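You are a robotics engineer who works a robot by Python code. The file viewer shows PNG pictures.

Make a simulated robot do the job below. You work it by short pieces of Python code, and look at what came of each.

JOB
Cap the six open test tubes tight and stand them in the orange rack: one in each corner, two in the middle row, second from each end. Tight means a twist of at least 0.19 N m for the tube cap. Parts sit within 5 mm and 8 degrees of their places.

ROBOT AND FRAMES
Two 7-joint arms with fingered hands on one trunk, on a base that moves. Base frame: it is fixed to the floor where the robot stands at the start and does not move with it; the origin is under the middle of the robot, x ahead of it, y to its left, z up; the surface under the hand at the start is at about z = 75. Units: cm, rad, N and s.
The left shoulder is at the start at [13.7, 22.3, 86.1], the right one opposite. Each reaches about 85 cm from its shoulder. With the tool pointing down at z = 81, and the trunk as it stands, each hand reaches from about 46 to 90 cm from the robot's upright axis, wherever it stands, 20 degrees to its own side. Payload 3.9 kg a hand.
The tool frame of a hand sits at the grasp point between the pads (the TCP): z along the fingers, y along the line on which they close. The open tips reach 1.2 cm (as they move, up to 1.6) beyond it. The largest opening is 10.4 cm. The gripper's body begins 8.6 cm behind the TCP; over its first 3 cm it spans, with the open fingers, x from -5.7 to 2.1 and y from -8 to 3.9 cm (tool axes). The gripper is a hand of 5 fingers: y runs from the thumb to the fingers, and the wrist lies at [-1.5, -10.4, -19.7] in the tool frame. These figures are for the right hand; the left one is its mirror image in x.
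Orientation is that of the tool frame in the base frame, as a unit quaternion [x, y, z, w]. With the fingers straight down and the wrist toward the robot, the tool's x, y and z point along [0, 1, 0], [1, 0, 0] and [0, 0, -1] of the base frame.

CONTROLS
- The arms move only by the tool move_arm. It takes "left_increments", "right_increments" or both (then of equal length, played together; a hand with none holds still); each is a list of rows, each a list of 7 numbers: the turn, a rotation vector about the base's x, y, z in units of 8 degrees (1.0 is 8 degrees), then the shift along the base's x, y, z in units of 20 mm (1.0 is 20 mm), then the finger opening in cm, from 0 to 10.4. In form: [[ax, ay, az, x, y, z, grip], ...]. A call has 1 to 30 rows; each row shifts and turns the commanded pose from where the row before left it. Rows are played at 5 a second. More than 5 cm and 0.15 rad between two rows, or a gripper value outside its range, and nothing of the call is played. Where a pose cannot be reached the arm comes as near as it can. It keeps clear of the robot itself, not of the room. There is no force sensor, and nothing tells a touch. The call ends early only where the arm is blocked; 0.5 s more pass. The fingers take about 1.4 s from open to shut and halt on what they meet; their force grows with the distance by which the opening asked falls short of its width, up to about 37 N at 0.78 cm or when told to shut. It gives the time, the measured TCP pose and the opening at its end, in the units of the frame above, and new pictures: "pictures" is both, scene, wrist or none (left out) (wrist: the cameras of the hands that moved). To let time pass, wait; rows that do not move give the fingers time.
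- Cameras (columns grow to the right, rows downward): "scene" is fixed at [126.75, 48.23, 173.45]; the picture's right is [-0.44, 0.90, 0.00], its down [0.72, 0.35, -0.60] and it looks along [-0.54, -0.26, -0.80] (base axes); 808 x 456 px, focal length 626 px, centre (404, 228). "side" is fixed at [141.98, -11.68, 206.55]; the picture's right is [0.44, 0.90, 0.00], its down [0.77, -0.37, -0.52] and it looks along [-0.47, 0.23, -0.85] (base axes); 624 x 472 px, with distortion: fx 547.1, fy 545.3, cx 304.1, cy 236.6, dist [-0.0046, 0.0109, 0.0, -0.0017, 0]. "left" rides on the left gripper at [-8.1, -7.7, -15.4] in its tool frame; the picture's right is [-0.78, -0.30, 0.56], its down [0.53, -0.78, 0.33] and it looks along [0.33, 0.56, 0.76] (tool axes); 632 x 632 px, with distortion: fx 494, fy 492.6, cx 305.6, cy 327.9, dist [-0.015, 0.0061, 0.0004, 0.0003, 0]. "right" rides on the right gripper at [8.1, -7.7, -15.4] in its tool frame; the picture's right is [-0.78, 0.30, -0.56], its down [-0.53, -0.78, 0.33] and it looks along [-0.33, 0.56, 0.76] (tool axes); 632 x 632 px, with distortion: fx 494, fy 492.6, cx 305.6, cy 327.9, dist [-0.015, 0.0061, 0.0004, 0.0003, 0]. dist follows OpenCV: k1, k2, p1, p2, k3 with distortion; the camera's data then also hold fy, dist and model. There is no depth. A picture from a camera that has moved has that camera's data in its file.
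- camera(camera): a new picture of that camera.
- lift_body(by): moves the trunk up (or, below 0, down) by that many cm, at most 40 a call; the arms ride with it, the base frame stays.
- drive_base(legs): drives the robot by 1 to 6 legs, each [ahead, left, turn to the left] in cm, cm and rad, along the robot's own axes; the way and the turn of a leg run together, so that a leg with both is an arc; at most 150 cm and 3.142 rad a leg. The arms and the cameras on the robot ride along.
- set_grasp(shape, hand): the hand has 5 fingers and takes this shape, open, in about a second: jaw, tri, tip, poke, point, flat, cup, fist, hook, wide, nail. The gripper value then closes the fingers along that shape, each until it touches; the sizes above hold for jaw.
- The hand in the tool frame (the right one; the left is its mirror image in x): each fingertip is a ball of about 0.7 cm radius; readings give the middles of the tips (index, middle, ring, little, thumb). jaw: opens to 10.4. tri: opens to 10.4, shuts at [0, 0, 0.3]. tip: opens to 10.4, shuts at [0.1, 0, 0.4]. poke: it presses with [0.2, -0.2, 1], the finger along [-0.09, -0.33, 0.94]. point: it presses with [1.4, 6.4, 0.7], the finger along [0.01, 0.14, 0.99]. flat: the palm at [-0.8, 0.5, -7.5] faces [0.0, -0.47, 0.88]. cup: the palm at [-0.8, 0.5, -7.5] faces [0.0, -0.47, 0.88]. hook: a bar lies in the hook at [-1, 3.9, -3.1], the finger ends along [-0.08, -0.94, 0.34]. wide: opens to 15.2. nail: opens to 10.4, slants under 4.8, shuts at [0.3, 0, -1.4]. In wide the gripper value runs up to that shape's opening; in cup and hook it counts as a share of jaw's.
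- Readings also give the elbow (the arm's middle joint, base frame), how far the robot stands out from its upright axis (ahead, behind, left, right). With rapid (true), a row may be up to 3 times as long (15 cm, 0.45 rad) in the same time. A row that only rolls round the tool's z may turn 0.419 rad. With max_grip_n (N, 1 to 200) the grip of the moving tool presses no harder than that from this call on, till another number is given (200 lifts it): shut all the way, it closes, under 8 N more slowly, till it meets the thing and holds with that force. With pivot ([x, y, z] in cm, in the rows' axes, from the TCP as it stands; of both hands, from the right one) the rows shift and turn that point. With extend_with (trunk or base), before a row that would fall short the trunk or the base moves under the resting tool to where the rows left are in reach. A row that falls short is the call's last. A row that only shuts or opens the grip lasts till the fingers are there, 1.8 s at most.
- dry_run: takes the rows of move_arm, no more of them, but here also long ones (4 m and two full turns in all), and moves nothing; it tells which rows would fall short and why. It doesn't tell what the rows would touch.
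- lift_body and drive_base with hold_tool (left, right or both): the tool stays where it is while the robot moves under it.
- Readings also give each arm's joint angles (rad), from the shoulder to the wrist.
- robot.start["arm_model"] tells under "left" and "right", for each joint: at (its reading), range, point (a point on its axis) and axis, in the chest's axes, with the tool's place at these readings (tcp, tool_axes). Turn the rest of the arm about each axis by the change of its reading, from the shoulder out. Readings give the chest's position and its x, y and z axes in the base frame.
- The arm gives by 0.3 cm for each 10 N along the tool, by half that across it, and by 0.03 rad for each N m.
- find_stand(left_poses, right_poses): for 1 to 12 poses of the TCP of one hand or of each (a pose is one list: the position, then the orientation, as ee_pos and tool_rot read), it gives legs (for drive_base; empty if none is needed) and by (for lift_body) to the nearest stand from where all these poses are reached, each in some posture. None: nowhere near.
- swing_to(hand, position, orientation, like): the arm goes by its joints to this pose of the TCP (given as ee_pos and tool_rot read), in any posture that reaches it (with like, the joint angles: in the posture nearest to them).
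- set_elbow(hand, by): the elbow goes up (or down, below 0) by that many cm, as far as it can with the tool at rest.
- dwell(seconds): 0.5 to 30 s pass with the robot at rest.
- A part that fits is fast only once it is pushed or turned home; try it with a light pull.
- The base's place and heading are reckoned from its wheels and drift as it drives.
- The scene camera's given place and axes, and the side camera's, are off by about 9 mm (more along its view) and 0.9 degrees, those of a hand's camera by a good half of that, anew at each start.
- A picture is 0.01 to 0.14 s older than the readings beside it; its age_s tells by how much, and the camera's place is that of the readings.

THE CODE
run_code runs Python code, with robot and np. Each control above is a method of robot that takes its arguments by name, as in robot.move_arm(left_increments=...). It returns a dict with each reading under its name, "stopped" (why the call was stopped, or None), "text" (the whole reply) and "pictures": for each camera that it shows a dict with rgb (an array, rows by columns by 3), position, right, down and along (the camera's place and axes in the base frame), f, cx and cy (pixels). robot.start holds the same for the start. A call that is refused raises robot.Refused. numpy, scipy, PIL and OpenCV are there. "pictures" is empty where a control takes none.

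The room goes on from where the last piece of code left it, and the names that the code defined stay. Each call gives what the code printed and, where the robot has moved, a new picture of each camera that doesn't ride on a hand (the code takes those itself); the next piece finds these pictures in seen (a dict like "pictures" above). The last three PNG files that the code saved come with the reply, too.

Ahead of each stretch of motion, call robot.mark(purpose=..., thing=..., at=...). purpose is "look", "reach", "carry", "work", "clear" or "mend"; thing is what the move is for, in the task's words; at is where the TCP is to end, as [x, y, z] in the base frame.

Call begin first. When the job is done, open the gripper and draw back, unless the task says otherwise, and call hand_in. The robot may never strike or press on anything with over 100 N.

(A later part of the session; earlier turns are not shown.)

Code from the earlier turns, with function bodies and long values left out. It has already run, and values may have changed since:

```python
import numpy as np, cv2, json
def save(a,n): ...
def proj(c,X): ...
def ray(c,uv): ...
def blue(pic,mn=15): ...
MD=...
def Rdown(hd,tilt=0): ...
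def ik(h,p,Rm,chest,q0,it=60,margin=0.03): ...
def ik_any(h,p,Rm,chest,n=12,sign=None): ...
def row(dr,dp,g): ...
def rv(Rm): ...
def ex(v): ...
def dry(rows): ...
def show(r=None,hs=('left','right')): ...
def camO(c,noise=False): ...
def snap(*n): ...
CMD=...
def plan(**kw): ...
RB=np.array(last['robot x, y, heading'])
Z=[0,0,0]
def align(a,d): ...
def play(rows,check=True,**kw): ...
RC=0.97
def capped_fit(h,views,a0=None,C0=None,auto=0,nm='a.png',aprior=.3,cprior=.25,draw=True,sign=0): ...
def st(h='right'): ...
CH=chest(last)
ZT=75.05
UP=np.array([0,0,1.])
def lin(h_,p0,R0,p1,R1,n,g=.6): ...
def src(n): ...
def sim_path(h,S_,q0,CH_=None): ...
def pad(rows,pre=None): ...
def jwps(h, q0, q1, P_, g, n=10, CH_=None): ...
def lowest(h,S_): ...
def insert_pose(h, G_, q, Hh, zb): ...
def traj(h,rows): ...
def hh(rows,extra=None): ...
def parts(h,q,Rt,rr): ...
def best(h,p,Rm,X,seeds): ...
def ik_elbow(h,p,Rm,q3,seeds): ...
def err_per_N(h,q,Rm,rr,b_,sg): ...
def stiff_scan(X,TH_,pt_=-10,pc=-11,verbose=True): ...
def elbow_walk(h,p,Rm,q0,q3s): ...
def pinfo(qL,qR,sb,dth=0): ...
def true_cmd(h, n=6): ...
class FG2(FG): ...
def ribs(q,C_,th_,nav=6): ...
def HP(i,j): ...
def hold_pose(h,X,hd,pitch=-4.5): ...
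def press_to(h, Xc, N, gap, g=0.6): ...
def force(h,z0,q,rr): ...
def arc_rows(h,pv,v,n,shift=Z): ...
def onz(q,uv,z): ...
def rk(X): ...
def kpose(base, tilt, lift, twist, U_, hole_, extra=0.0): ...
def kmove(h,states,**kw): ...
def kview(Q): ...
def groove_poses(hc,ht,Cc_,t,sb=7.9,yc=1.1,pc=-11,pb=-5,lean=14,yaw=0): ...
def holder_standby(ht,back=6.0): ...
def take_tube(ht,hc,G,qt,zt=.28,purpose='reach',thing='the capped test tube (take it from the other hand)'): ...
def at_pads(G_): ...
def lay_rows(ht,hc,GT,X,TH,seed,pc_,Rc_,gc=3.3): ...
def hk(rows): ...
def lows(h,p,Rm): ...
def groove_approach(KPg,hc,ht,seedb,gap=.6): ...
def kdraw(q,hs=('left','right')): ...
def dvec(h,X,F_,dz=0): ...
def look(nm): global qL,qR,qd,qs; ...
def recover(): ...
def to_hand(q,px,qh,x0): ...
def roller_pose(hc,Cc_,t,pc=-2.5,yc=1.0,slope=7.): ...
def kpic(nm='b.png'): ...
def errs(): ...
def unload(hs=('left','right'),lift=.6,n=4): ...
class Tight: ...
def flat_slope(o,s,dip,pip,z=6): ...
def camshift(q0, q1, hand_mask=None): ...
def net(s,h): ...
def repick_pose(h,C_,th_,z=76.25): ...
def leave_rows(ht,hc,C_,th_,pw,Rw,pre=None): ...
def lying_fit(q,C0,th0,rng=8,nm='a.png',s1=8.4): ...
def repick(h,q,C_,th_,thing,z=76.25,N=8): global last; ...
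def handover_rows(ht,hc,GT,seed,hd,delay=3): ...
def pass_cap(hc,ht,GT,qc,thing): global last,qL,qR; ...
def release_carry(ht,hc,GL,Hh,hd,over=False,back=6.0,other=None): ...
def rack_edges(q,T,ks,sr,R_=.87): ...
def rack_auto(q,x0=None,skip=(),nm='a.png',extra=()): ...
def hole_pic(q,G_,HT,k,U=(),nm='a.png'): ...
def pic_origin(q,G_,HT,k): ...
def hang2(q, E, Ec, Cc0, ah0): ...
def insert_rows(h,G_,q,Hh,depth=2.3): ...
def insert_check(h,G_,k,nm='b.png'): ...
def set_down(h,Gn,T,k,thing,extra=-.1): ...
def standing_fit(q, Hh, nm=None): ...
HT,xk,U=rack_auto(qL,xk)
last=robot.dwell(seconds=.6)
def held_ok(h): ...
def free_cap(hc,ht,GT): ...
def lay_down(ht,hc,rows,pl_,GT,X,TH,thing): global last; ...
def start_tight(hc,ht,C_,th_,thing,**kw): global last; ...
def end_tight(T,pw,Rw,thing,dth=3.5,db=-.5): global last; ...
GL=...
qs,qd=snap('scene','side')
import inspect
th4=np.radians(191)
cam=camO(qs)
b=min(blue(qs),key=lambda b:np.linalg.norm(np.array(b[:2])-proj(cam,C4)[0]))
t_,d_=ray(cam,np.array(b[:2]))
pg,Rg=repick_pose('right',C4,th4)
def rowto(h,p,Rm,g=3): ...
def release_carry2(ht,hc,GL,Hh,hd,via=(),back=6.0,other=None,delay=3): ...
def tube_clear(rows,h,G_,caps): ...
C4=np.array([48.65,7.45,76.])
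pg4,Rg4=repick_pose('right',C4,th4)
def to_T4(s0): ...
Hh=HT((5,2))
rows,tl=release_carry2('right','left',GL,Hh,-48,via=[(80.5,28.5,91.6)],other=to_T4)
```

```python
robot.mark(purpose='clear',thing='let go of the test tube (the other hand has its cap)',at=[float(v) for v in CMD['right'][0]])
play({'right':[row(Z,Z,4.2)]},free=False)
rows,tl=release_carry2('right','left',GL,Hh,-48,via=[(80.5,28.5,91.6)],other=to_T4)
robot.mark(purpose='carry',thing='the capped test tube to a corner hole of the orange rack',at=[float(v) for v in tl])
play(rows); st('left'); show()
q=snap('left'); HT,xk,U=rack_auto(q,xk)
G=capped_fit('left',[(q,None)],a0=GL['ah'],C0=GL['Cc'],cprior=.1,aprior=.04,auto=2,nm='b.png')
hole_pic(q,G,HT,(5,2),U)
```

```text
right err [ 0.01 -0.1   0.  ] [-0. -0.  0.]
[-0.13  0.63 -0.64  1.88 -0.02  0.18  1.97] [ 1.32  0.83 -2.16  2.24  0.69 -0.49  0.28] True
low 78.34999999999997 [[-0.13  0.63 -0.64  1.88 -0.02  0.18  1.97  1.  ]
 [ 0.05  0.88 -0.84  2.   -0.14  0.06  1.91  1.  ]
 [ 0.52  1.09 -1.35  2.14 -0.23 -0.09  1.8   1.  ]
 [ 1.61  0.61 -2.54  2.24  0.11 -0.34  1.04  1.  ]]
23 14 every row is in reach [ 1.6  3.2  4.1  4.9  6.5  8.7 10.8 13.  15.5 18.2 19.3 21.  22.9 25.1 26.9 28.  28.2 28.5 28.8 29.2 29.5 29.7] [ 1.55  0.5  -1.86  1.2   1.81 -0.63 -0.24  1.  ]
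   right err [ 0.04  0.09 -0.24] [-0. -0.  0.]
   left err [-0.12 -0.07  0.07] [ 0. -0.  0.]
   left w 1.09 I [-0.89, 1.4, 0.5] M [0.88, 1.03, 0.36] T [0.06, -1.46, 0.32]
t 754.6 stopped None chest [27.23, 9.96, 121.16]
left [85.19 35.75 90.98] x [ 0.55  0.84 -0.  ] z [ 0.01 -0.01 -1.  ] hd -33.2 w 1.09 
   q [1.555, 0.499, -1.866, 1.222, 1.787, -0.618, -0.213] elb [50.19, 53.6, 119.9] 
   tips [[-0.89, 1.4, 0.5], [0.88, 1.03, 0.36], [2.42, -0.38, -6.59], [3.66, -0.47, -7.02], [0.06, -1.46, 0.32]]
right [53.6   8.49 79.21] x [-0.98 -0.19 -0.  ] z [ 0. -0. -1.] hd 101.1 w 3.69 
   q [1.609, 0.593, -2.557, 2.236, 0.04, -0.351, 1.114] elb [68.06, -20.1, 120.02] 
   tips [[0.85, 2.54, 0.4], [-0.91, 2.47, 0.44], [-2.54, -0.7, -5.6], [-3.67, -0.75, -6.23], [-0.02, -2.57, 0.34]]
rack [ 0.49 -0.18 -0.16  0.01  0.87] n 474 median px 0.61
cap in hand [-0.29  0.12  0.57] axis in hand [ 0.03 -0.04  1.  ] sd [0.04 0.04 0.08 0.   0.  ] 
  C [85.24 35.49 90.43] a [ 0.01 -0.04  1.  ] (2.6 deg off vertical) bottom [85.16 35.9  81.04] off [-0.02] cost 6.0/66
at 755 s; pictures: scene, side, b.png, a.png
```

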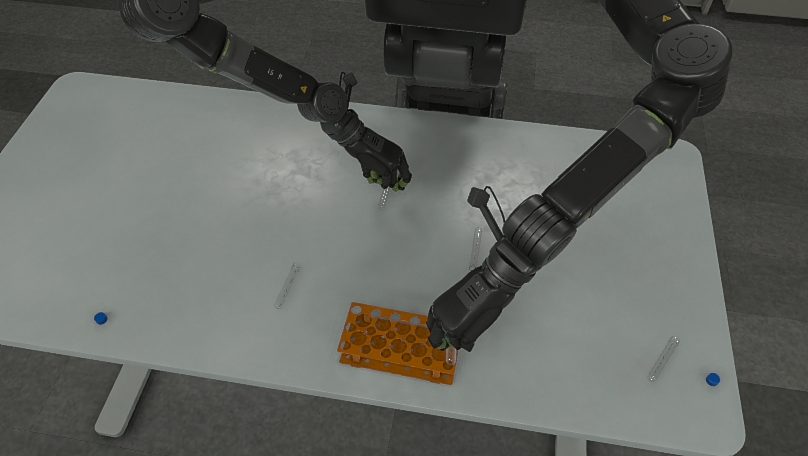

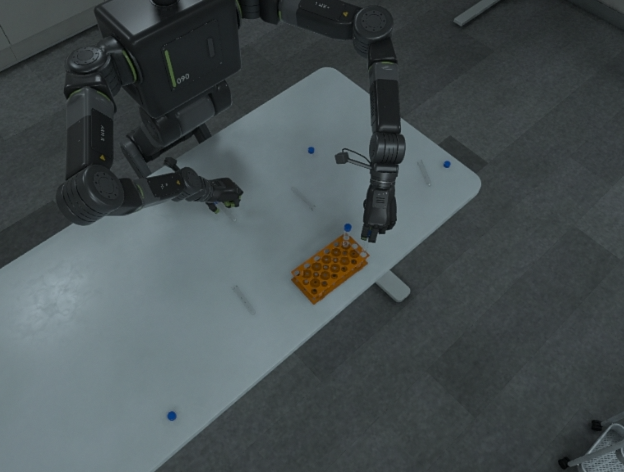

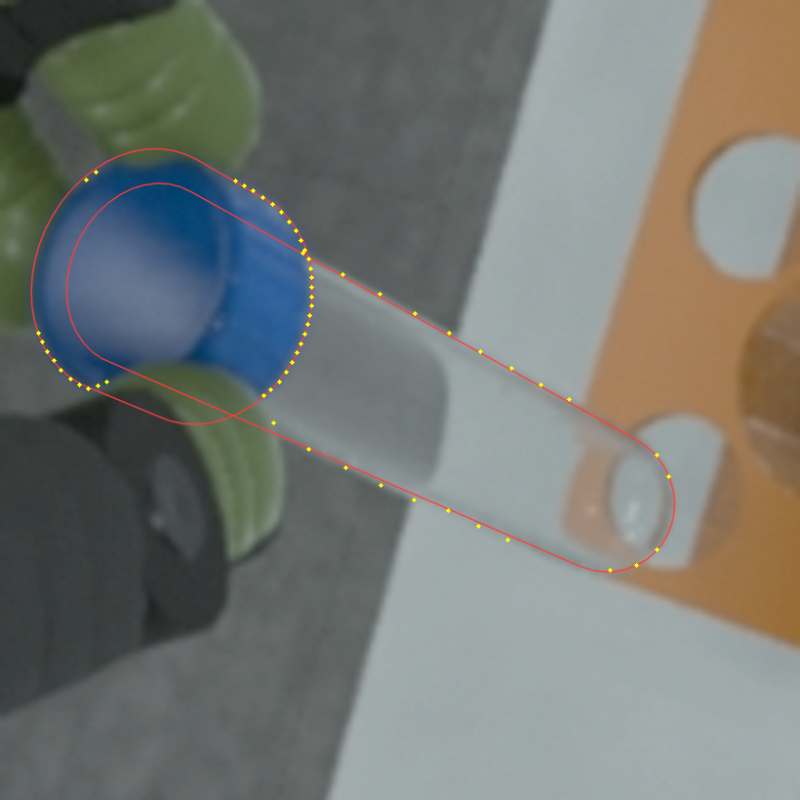

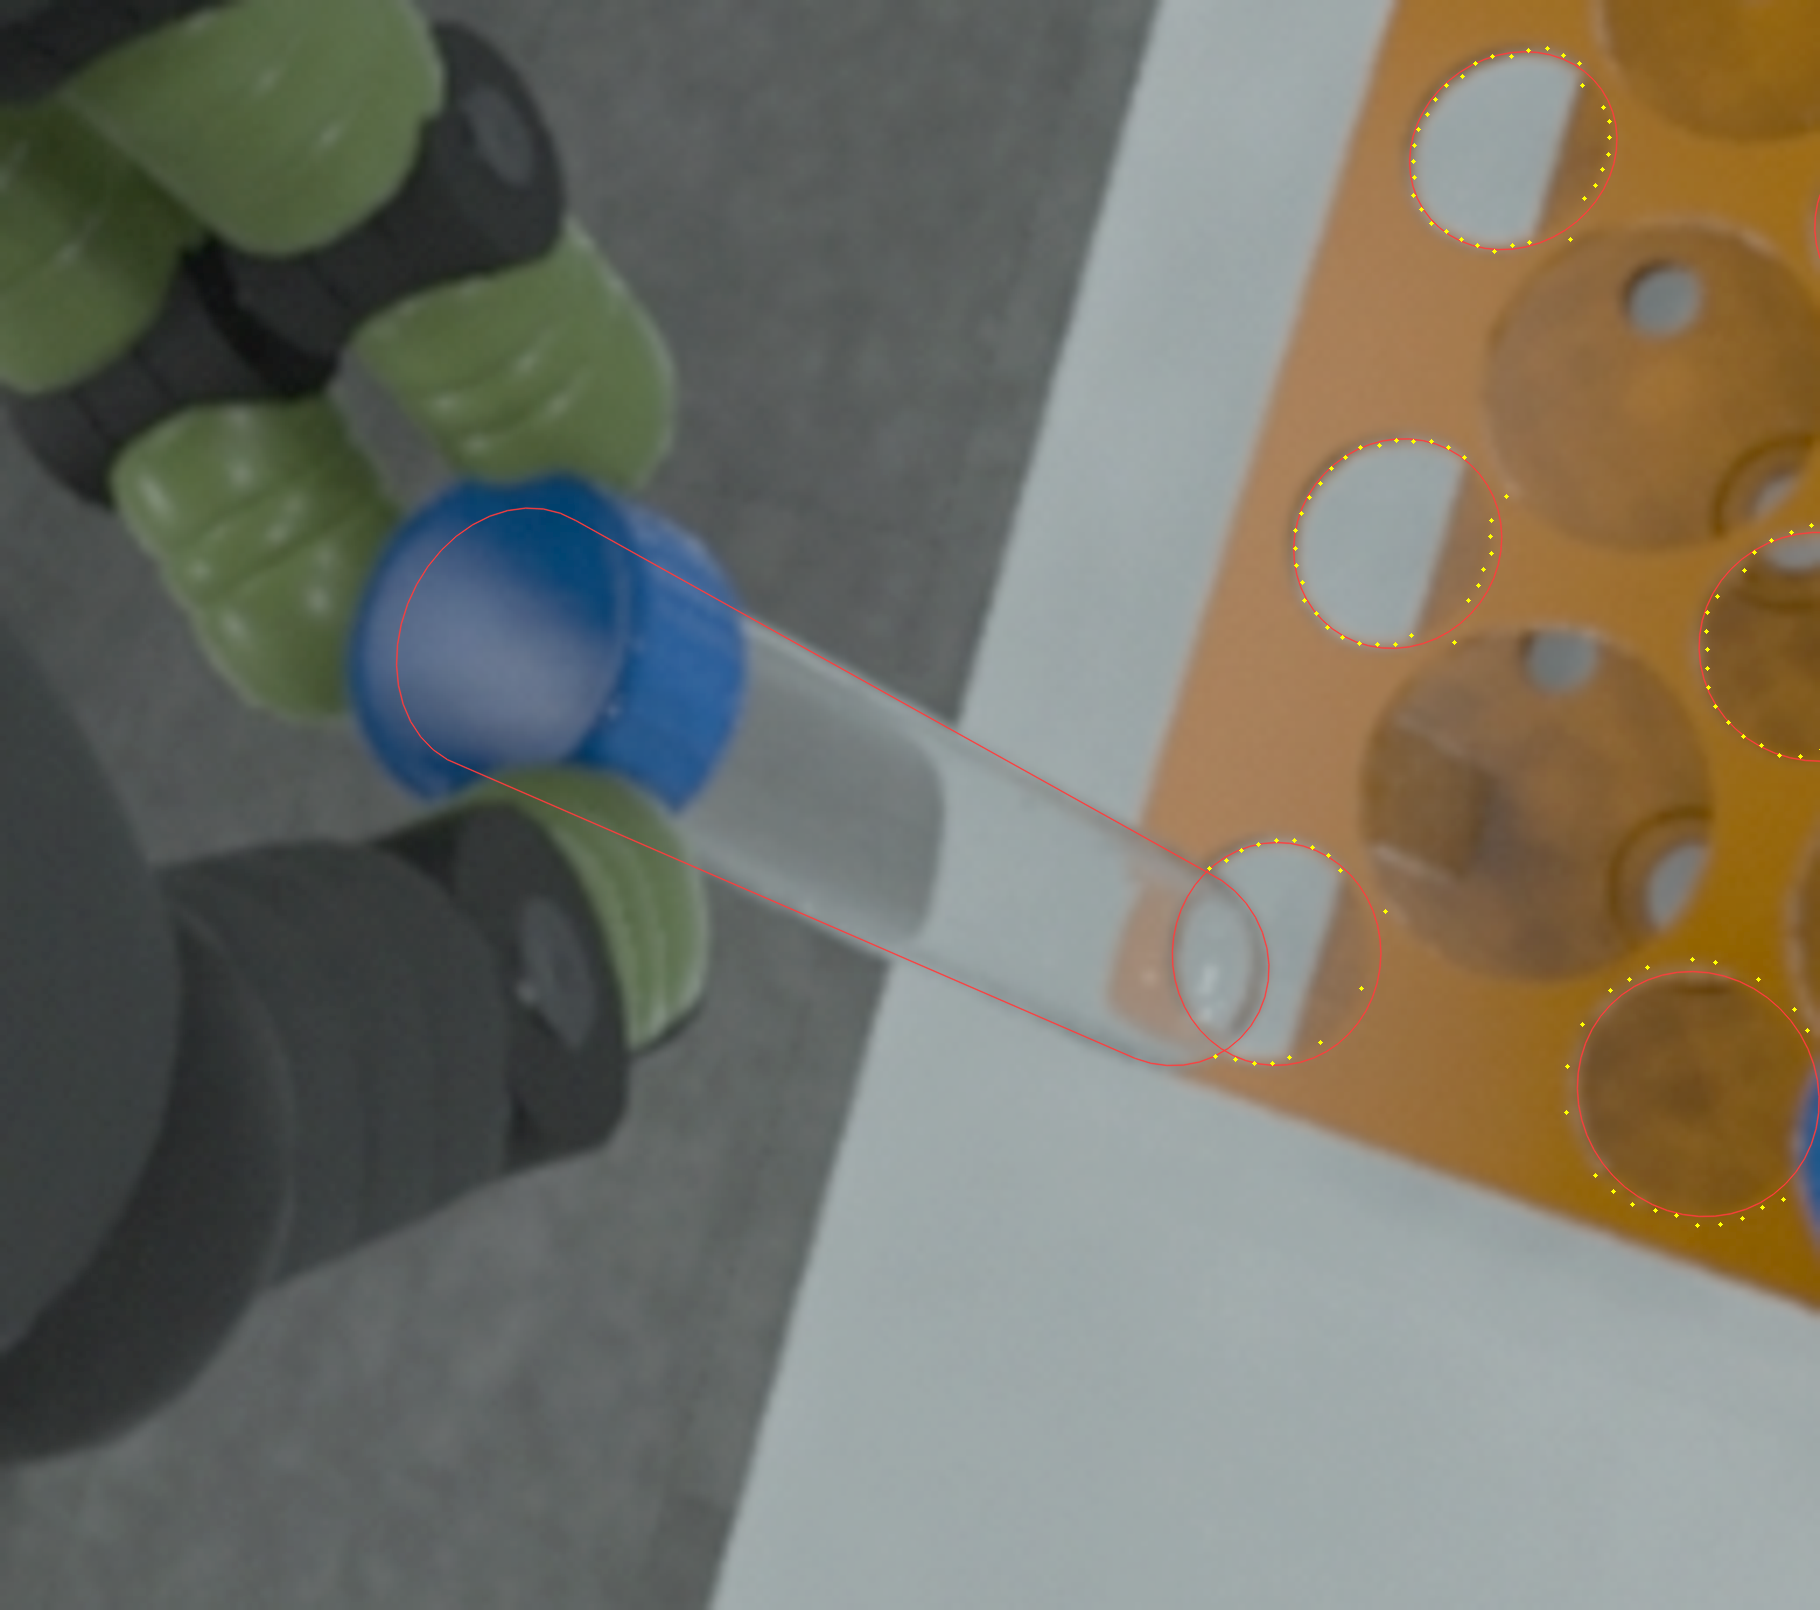

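```python
k=(5,2); print(HT(k))
play(insert_rows('left',G,q,HT(k)),free=False); st('left')
q2,Gn,HT2=insert_check('left',G,k)
```

```text
[85.42 35.55 79.57]
   left err [ 0.24 -0.17  1.08] [-0.   -0.01  0.  ]
   left w 1.34 I [-0.92, 1.27, 0.38] M [0.94, 0.88, 0.24] T [-0.02, -1.4, 0.22]
rack [ 0.47 -0.22 -0.08  0.01  0.87] n 452 median px 0.61
axis at the plate - hole [ 0.34 -0.09  0.  ] axis [-0.01  0.    1.  ] bottom above floor 3.37
at 756 s; pictures: scene, side, b.png
```

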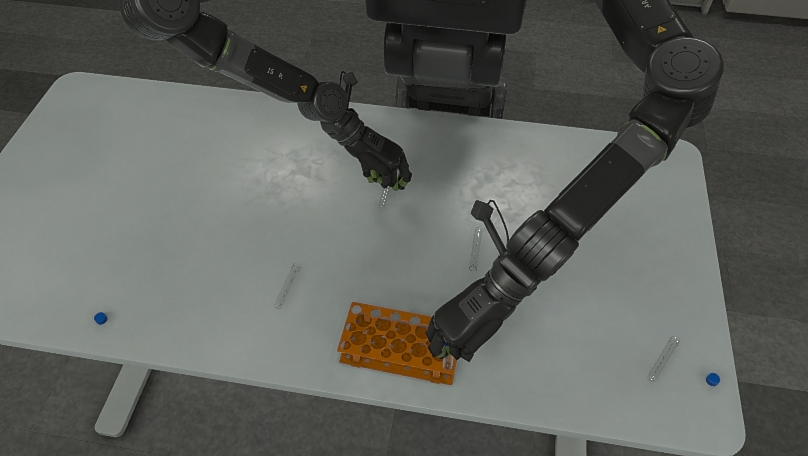

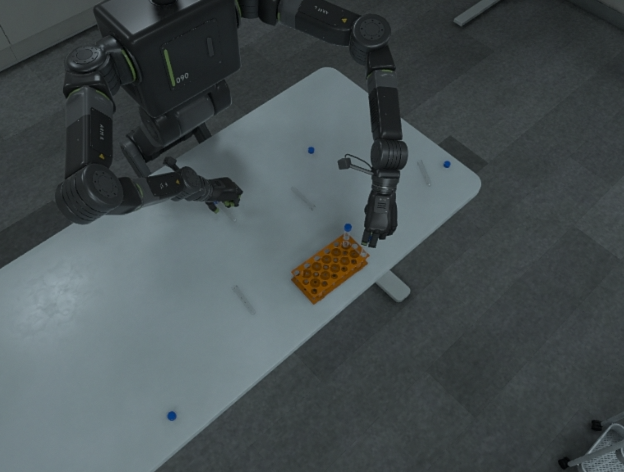

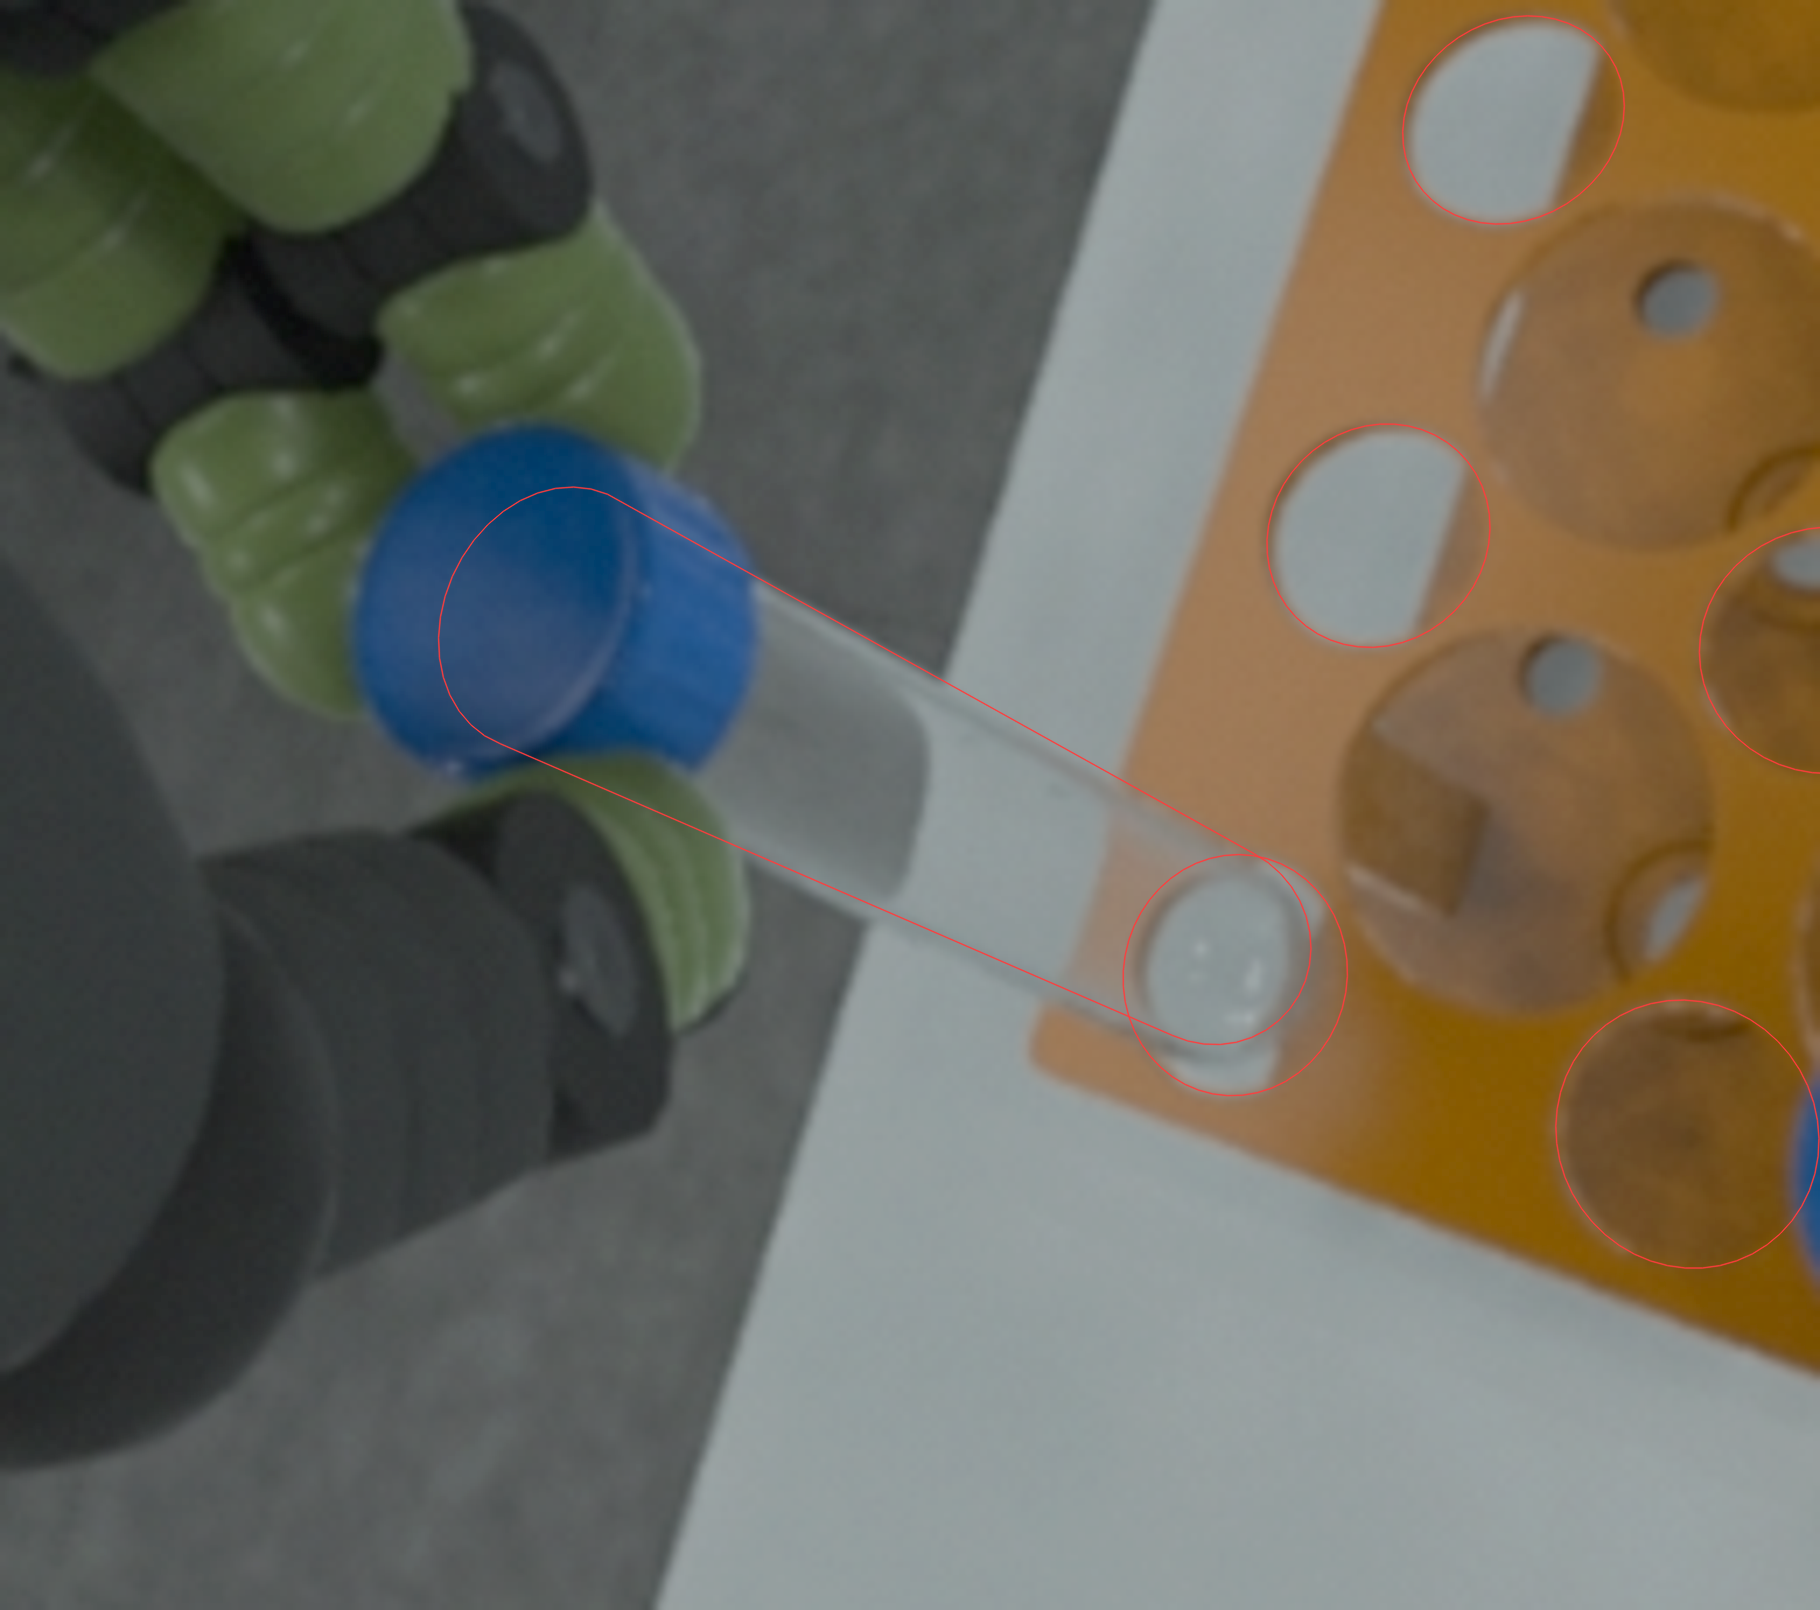

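```python
G2=capped_fit('left',[(q2,None)],a0=G['ah'],C0=G['Cc']+[0,0,-.15],cprior=.15,aprior=.04,auto=2,nm='b.png')
print(HT2(k),G2['B']-HT2(k)); print(q['tool'][0],q2['tool'][0],CMD['left'][0]); show()
print(insert_pose('left',G,q,HT(k),HT(k)[2]+.55)[0])
```

```text
cap in hand [-0.27  0.13  0.26] axis in hand [ 0.04 -0.05  1.  ] sd [0.06 0.06 0.13 0.   0.  ] 
  C [85.69 35.46 88.51] a [-0.01 -0.    1.  ] (0.4 deg off vertical) bottom [85.74 35.5  79.11] off [0.1] cost 6.4/60
[85.41 35.51 79.66] [ 0.33 -0.01 -0.55]
[85.29 35.8  91.  ] [85.72 35.77 88.76] [85.46 35.88 87.71]
t 756.1 stopped None chest [27.05, 9.74, 121.14]
left [85.7  35.71 88.79] x [ 0.54  0.84 -0.03] z [ 0.03 -0.05 -1.  ] hd -32.9 w 1.34 
   q [1.464, 0.492, -1.803, 1.152, 1.831, -0.588, -0.318] elb [50.01, 53.06, 117.01] 
   tips [[-0.92, 1.27, 0.38], [0.94, 0.88, 0.24], [2.42, -0.38, -6.59], [3.66, -0.47, -7.02], [-0.02, -1.4, 0.22]]
right [53.5   8.39 79.16] x [-0.98 -0.19 -0.01] z [ 0.01 -0.   -1.  ] hd 101.0 w 3.69 
   q [1.609, 0.593, -2.557, 2.232, 0.04, -0.347, 1.114] elb [68.06, -20.1, 120.02] 
   tips [[0.85, 2.54, 0.4], [-0.91, 2.47, 0.44], [-2.54, -0.7, -5.6], [-3.67, -0.75, -6.23], [-0.02, -2.57, 0.34]]
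[85.64 35.96 86.78]
at 756 s; pictures: b.png
```

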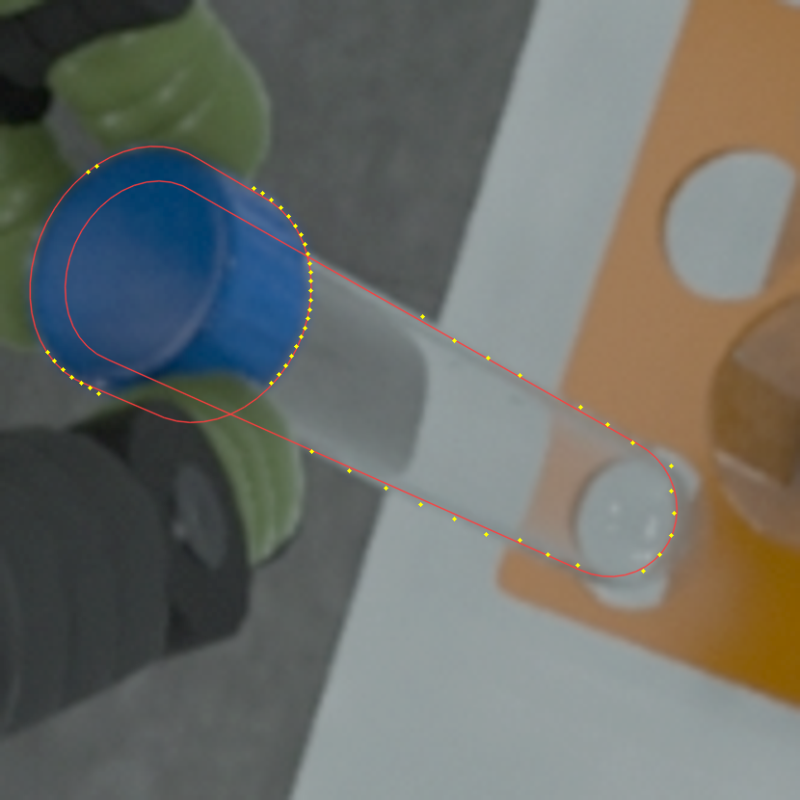

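```python
robot.mark(purpose='mend',thing='the capped test tube (caught on the rim of its hole; centre it)',at=[float(v) for v in CMD['left'][0]+UP*1.35])
play({'left':[row(Z,[0,0,.7],0),row(Z,[0,0,.5],0),row(Z,[-.1,0,.2],0)]},free=False); st('left')
q=snap('left'); HT,xk,U=rack_auto(q,xk)
G=capped_fit('left',[(q,None)],a0=G2['ah'],C0=G2['Cc']+[0,0,.12],cprior=.12,aprior=.04,auto=2,nm='b.png')
print(HT(k),G['B']-HT(k)); hole_pic(q,G,HT,k,U)
```

```text
left err [ 0.17  0.03 -0.06] [ 0.  0. -0.]
   left w 1.16 I [-0.86, 1.34, 0.37] M [0.92, 0.91, 0.37] T [-0.02, -1.4, 0.22]
rack [ 0.62 -0.21 -0.23  0.01  0.86] n 484 median px 0.65
cap in hand [-0.32  0.08  0.36] axis in hand [ 0.05 -0.02  1.  ] sd [0.05 0.05 0.09 0.   0.  ] 
  C [85.43 35.61 88.72] a [-0.02 -0.    1.  ] (1.4 deg off vertical) bottom [85.67 35.64 79.32] off [-0.05] cost 8.1/63
[85.61 35.51 79.51] [ 0.06  0.13 -0.19]
at 757 s; pictures: scene, side, b.png, a.png
```

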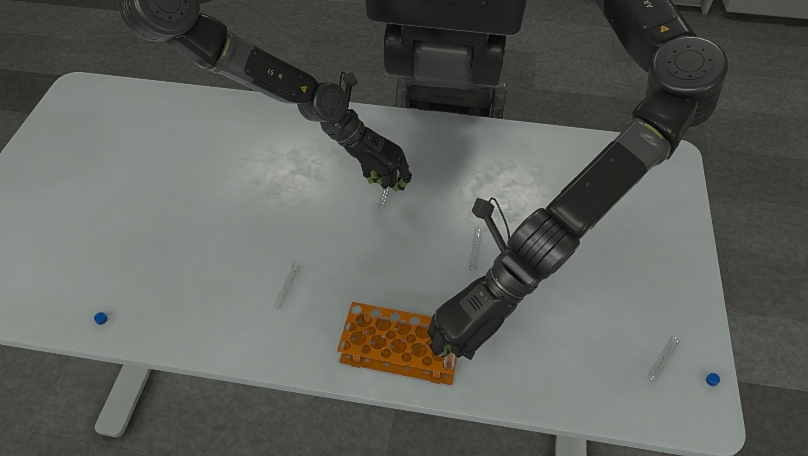

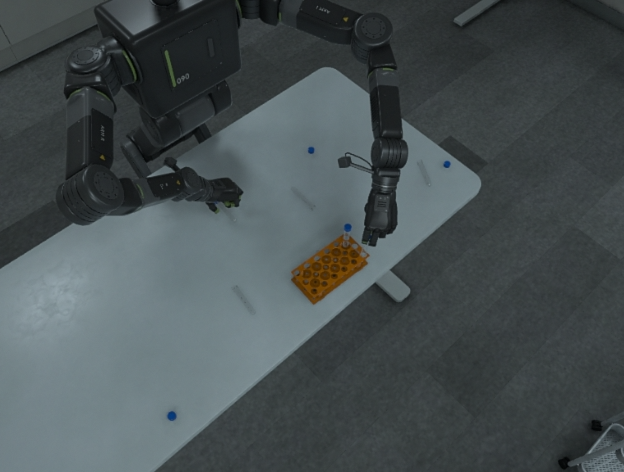

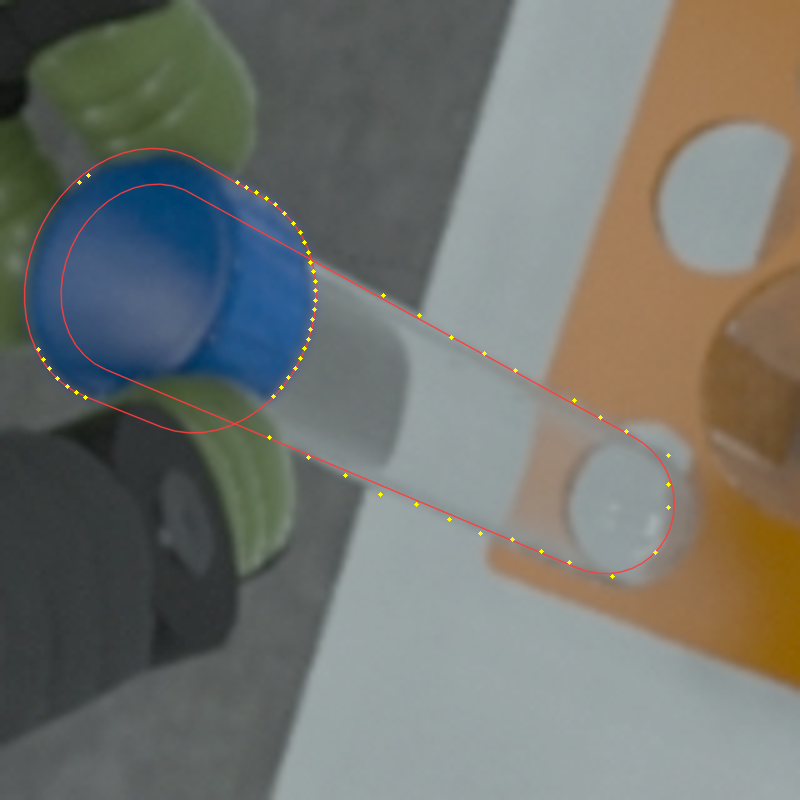

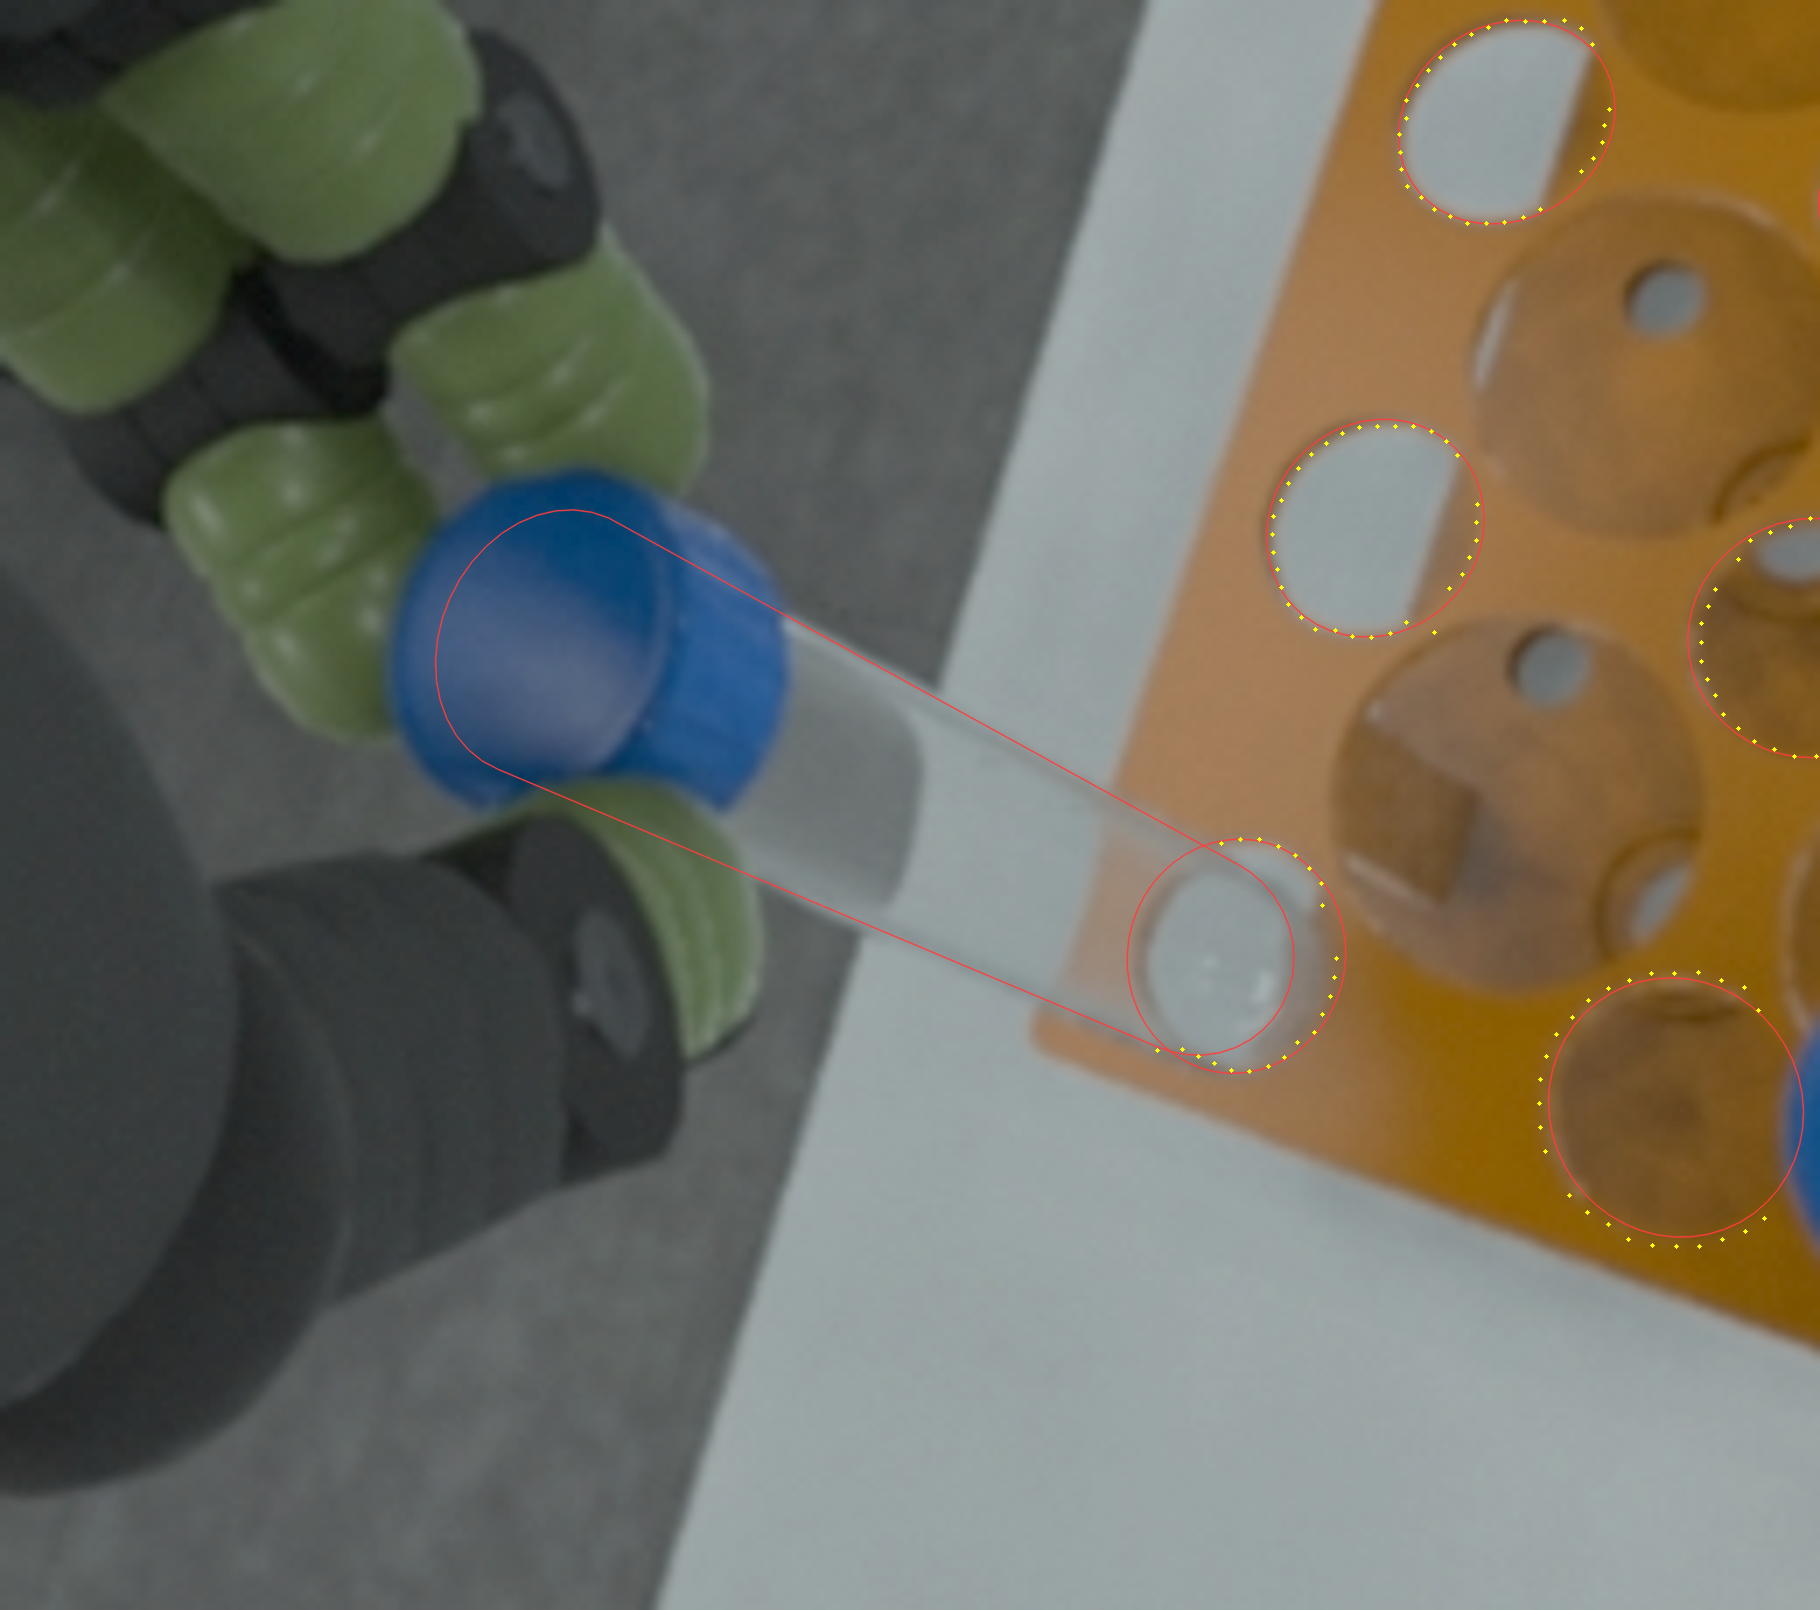

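```python
e=(HT(k)-G['B'])*[1,1,0]
robot.mark(purpose='carry',thing='the capped test tube into its corner hole of the orange rack',at=[float(v) for v in CMD['left'][0]-UP*4])
play({'left':[row(Z,e,0),row(Z,[0,0,-.15],0),row(Z,[0,0,-.3],0),row(Z,[0,0,-.3],0),row(Z,[0,0,-.25],0)]},free=False); st('left')
q2,Gn,HT2=insert_check('left',G,k)
```

```text
left err [0.02 0.12 0.09] [ 0.  0. -0.]
   left w 1.13 I [-0.94, 1.3, 0.3] M [0.92, 0.91, 0.37] T [-0.02, -1.46, 0.22]
rack [ 0.44 -0.09 -0.09  0.01  0.87] n 476 median px 0.61
axis at the plate - hole [ 0.1  -0.04  0.  ] axis [-0.03 -0.    1.  ] bottom above floor 3.06
at 759 s; pictures: scene, side, b.png
```

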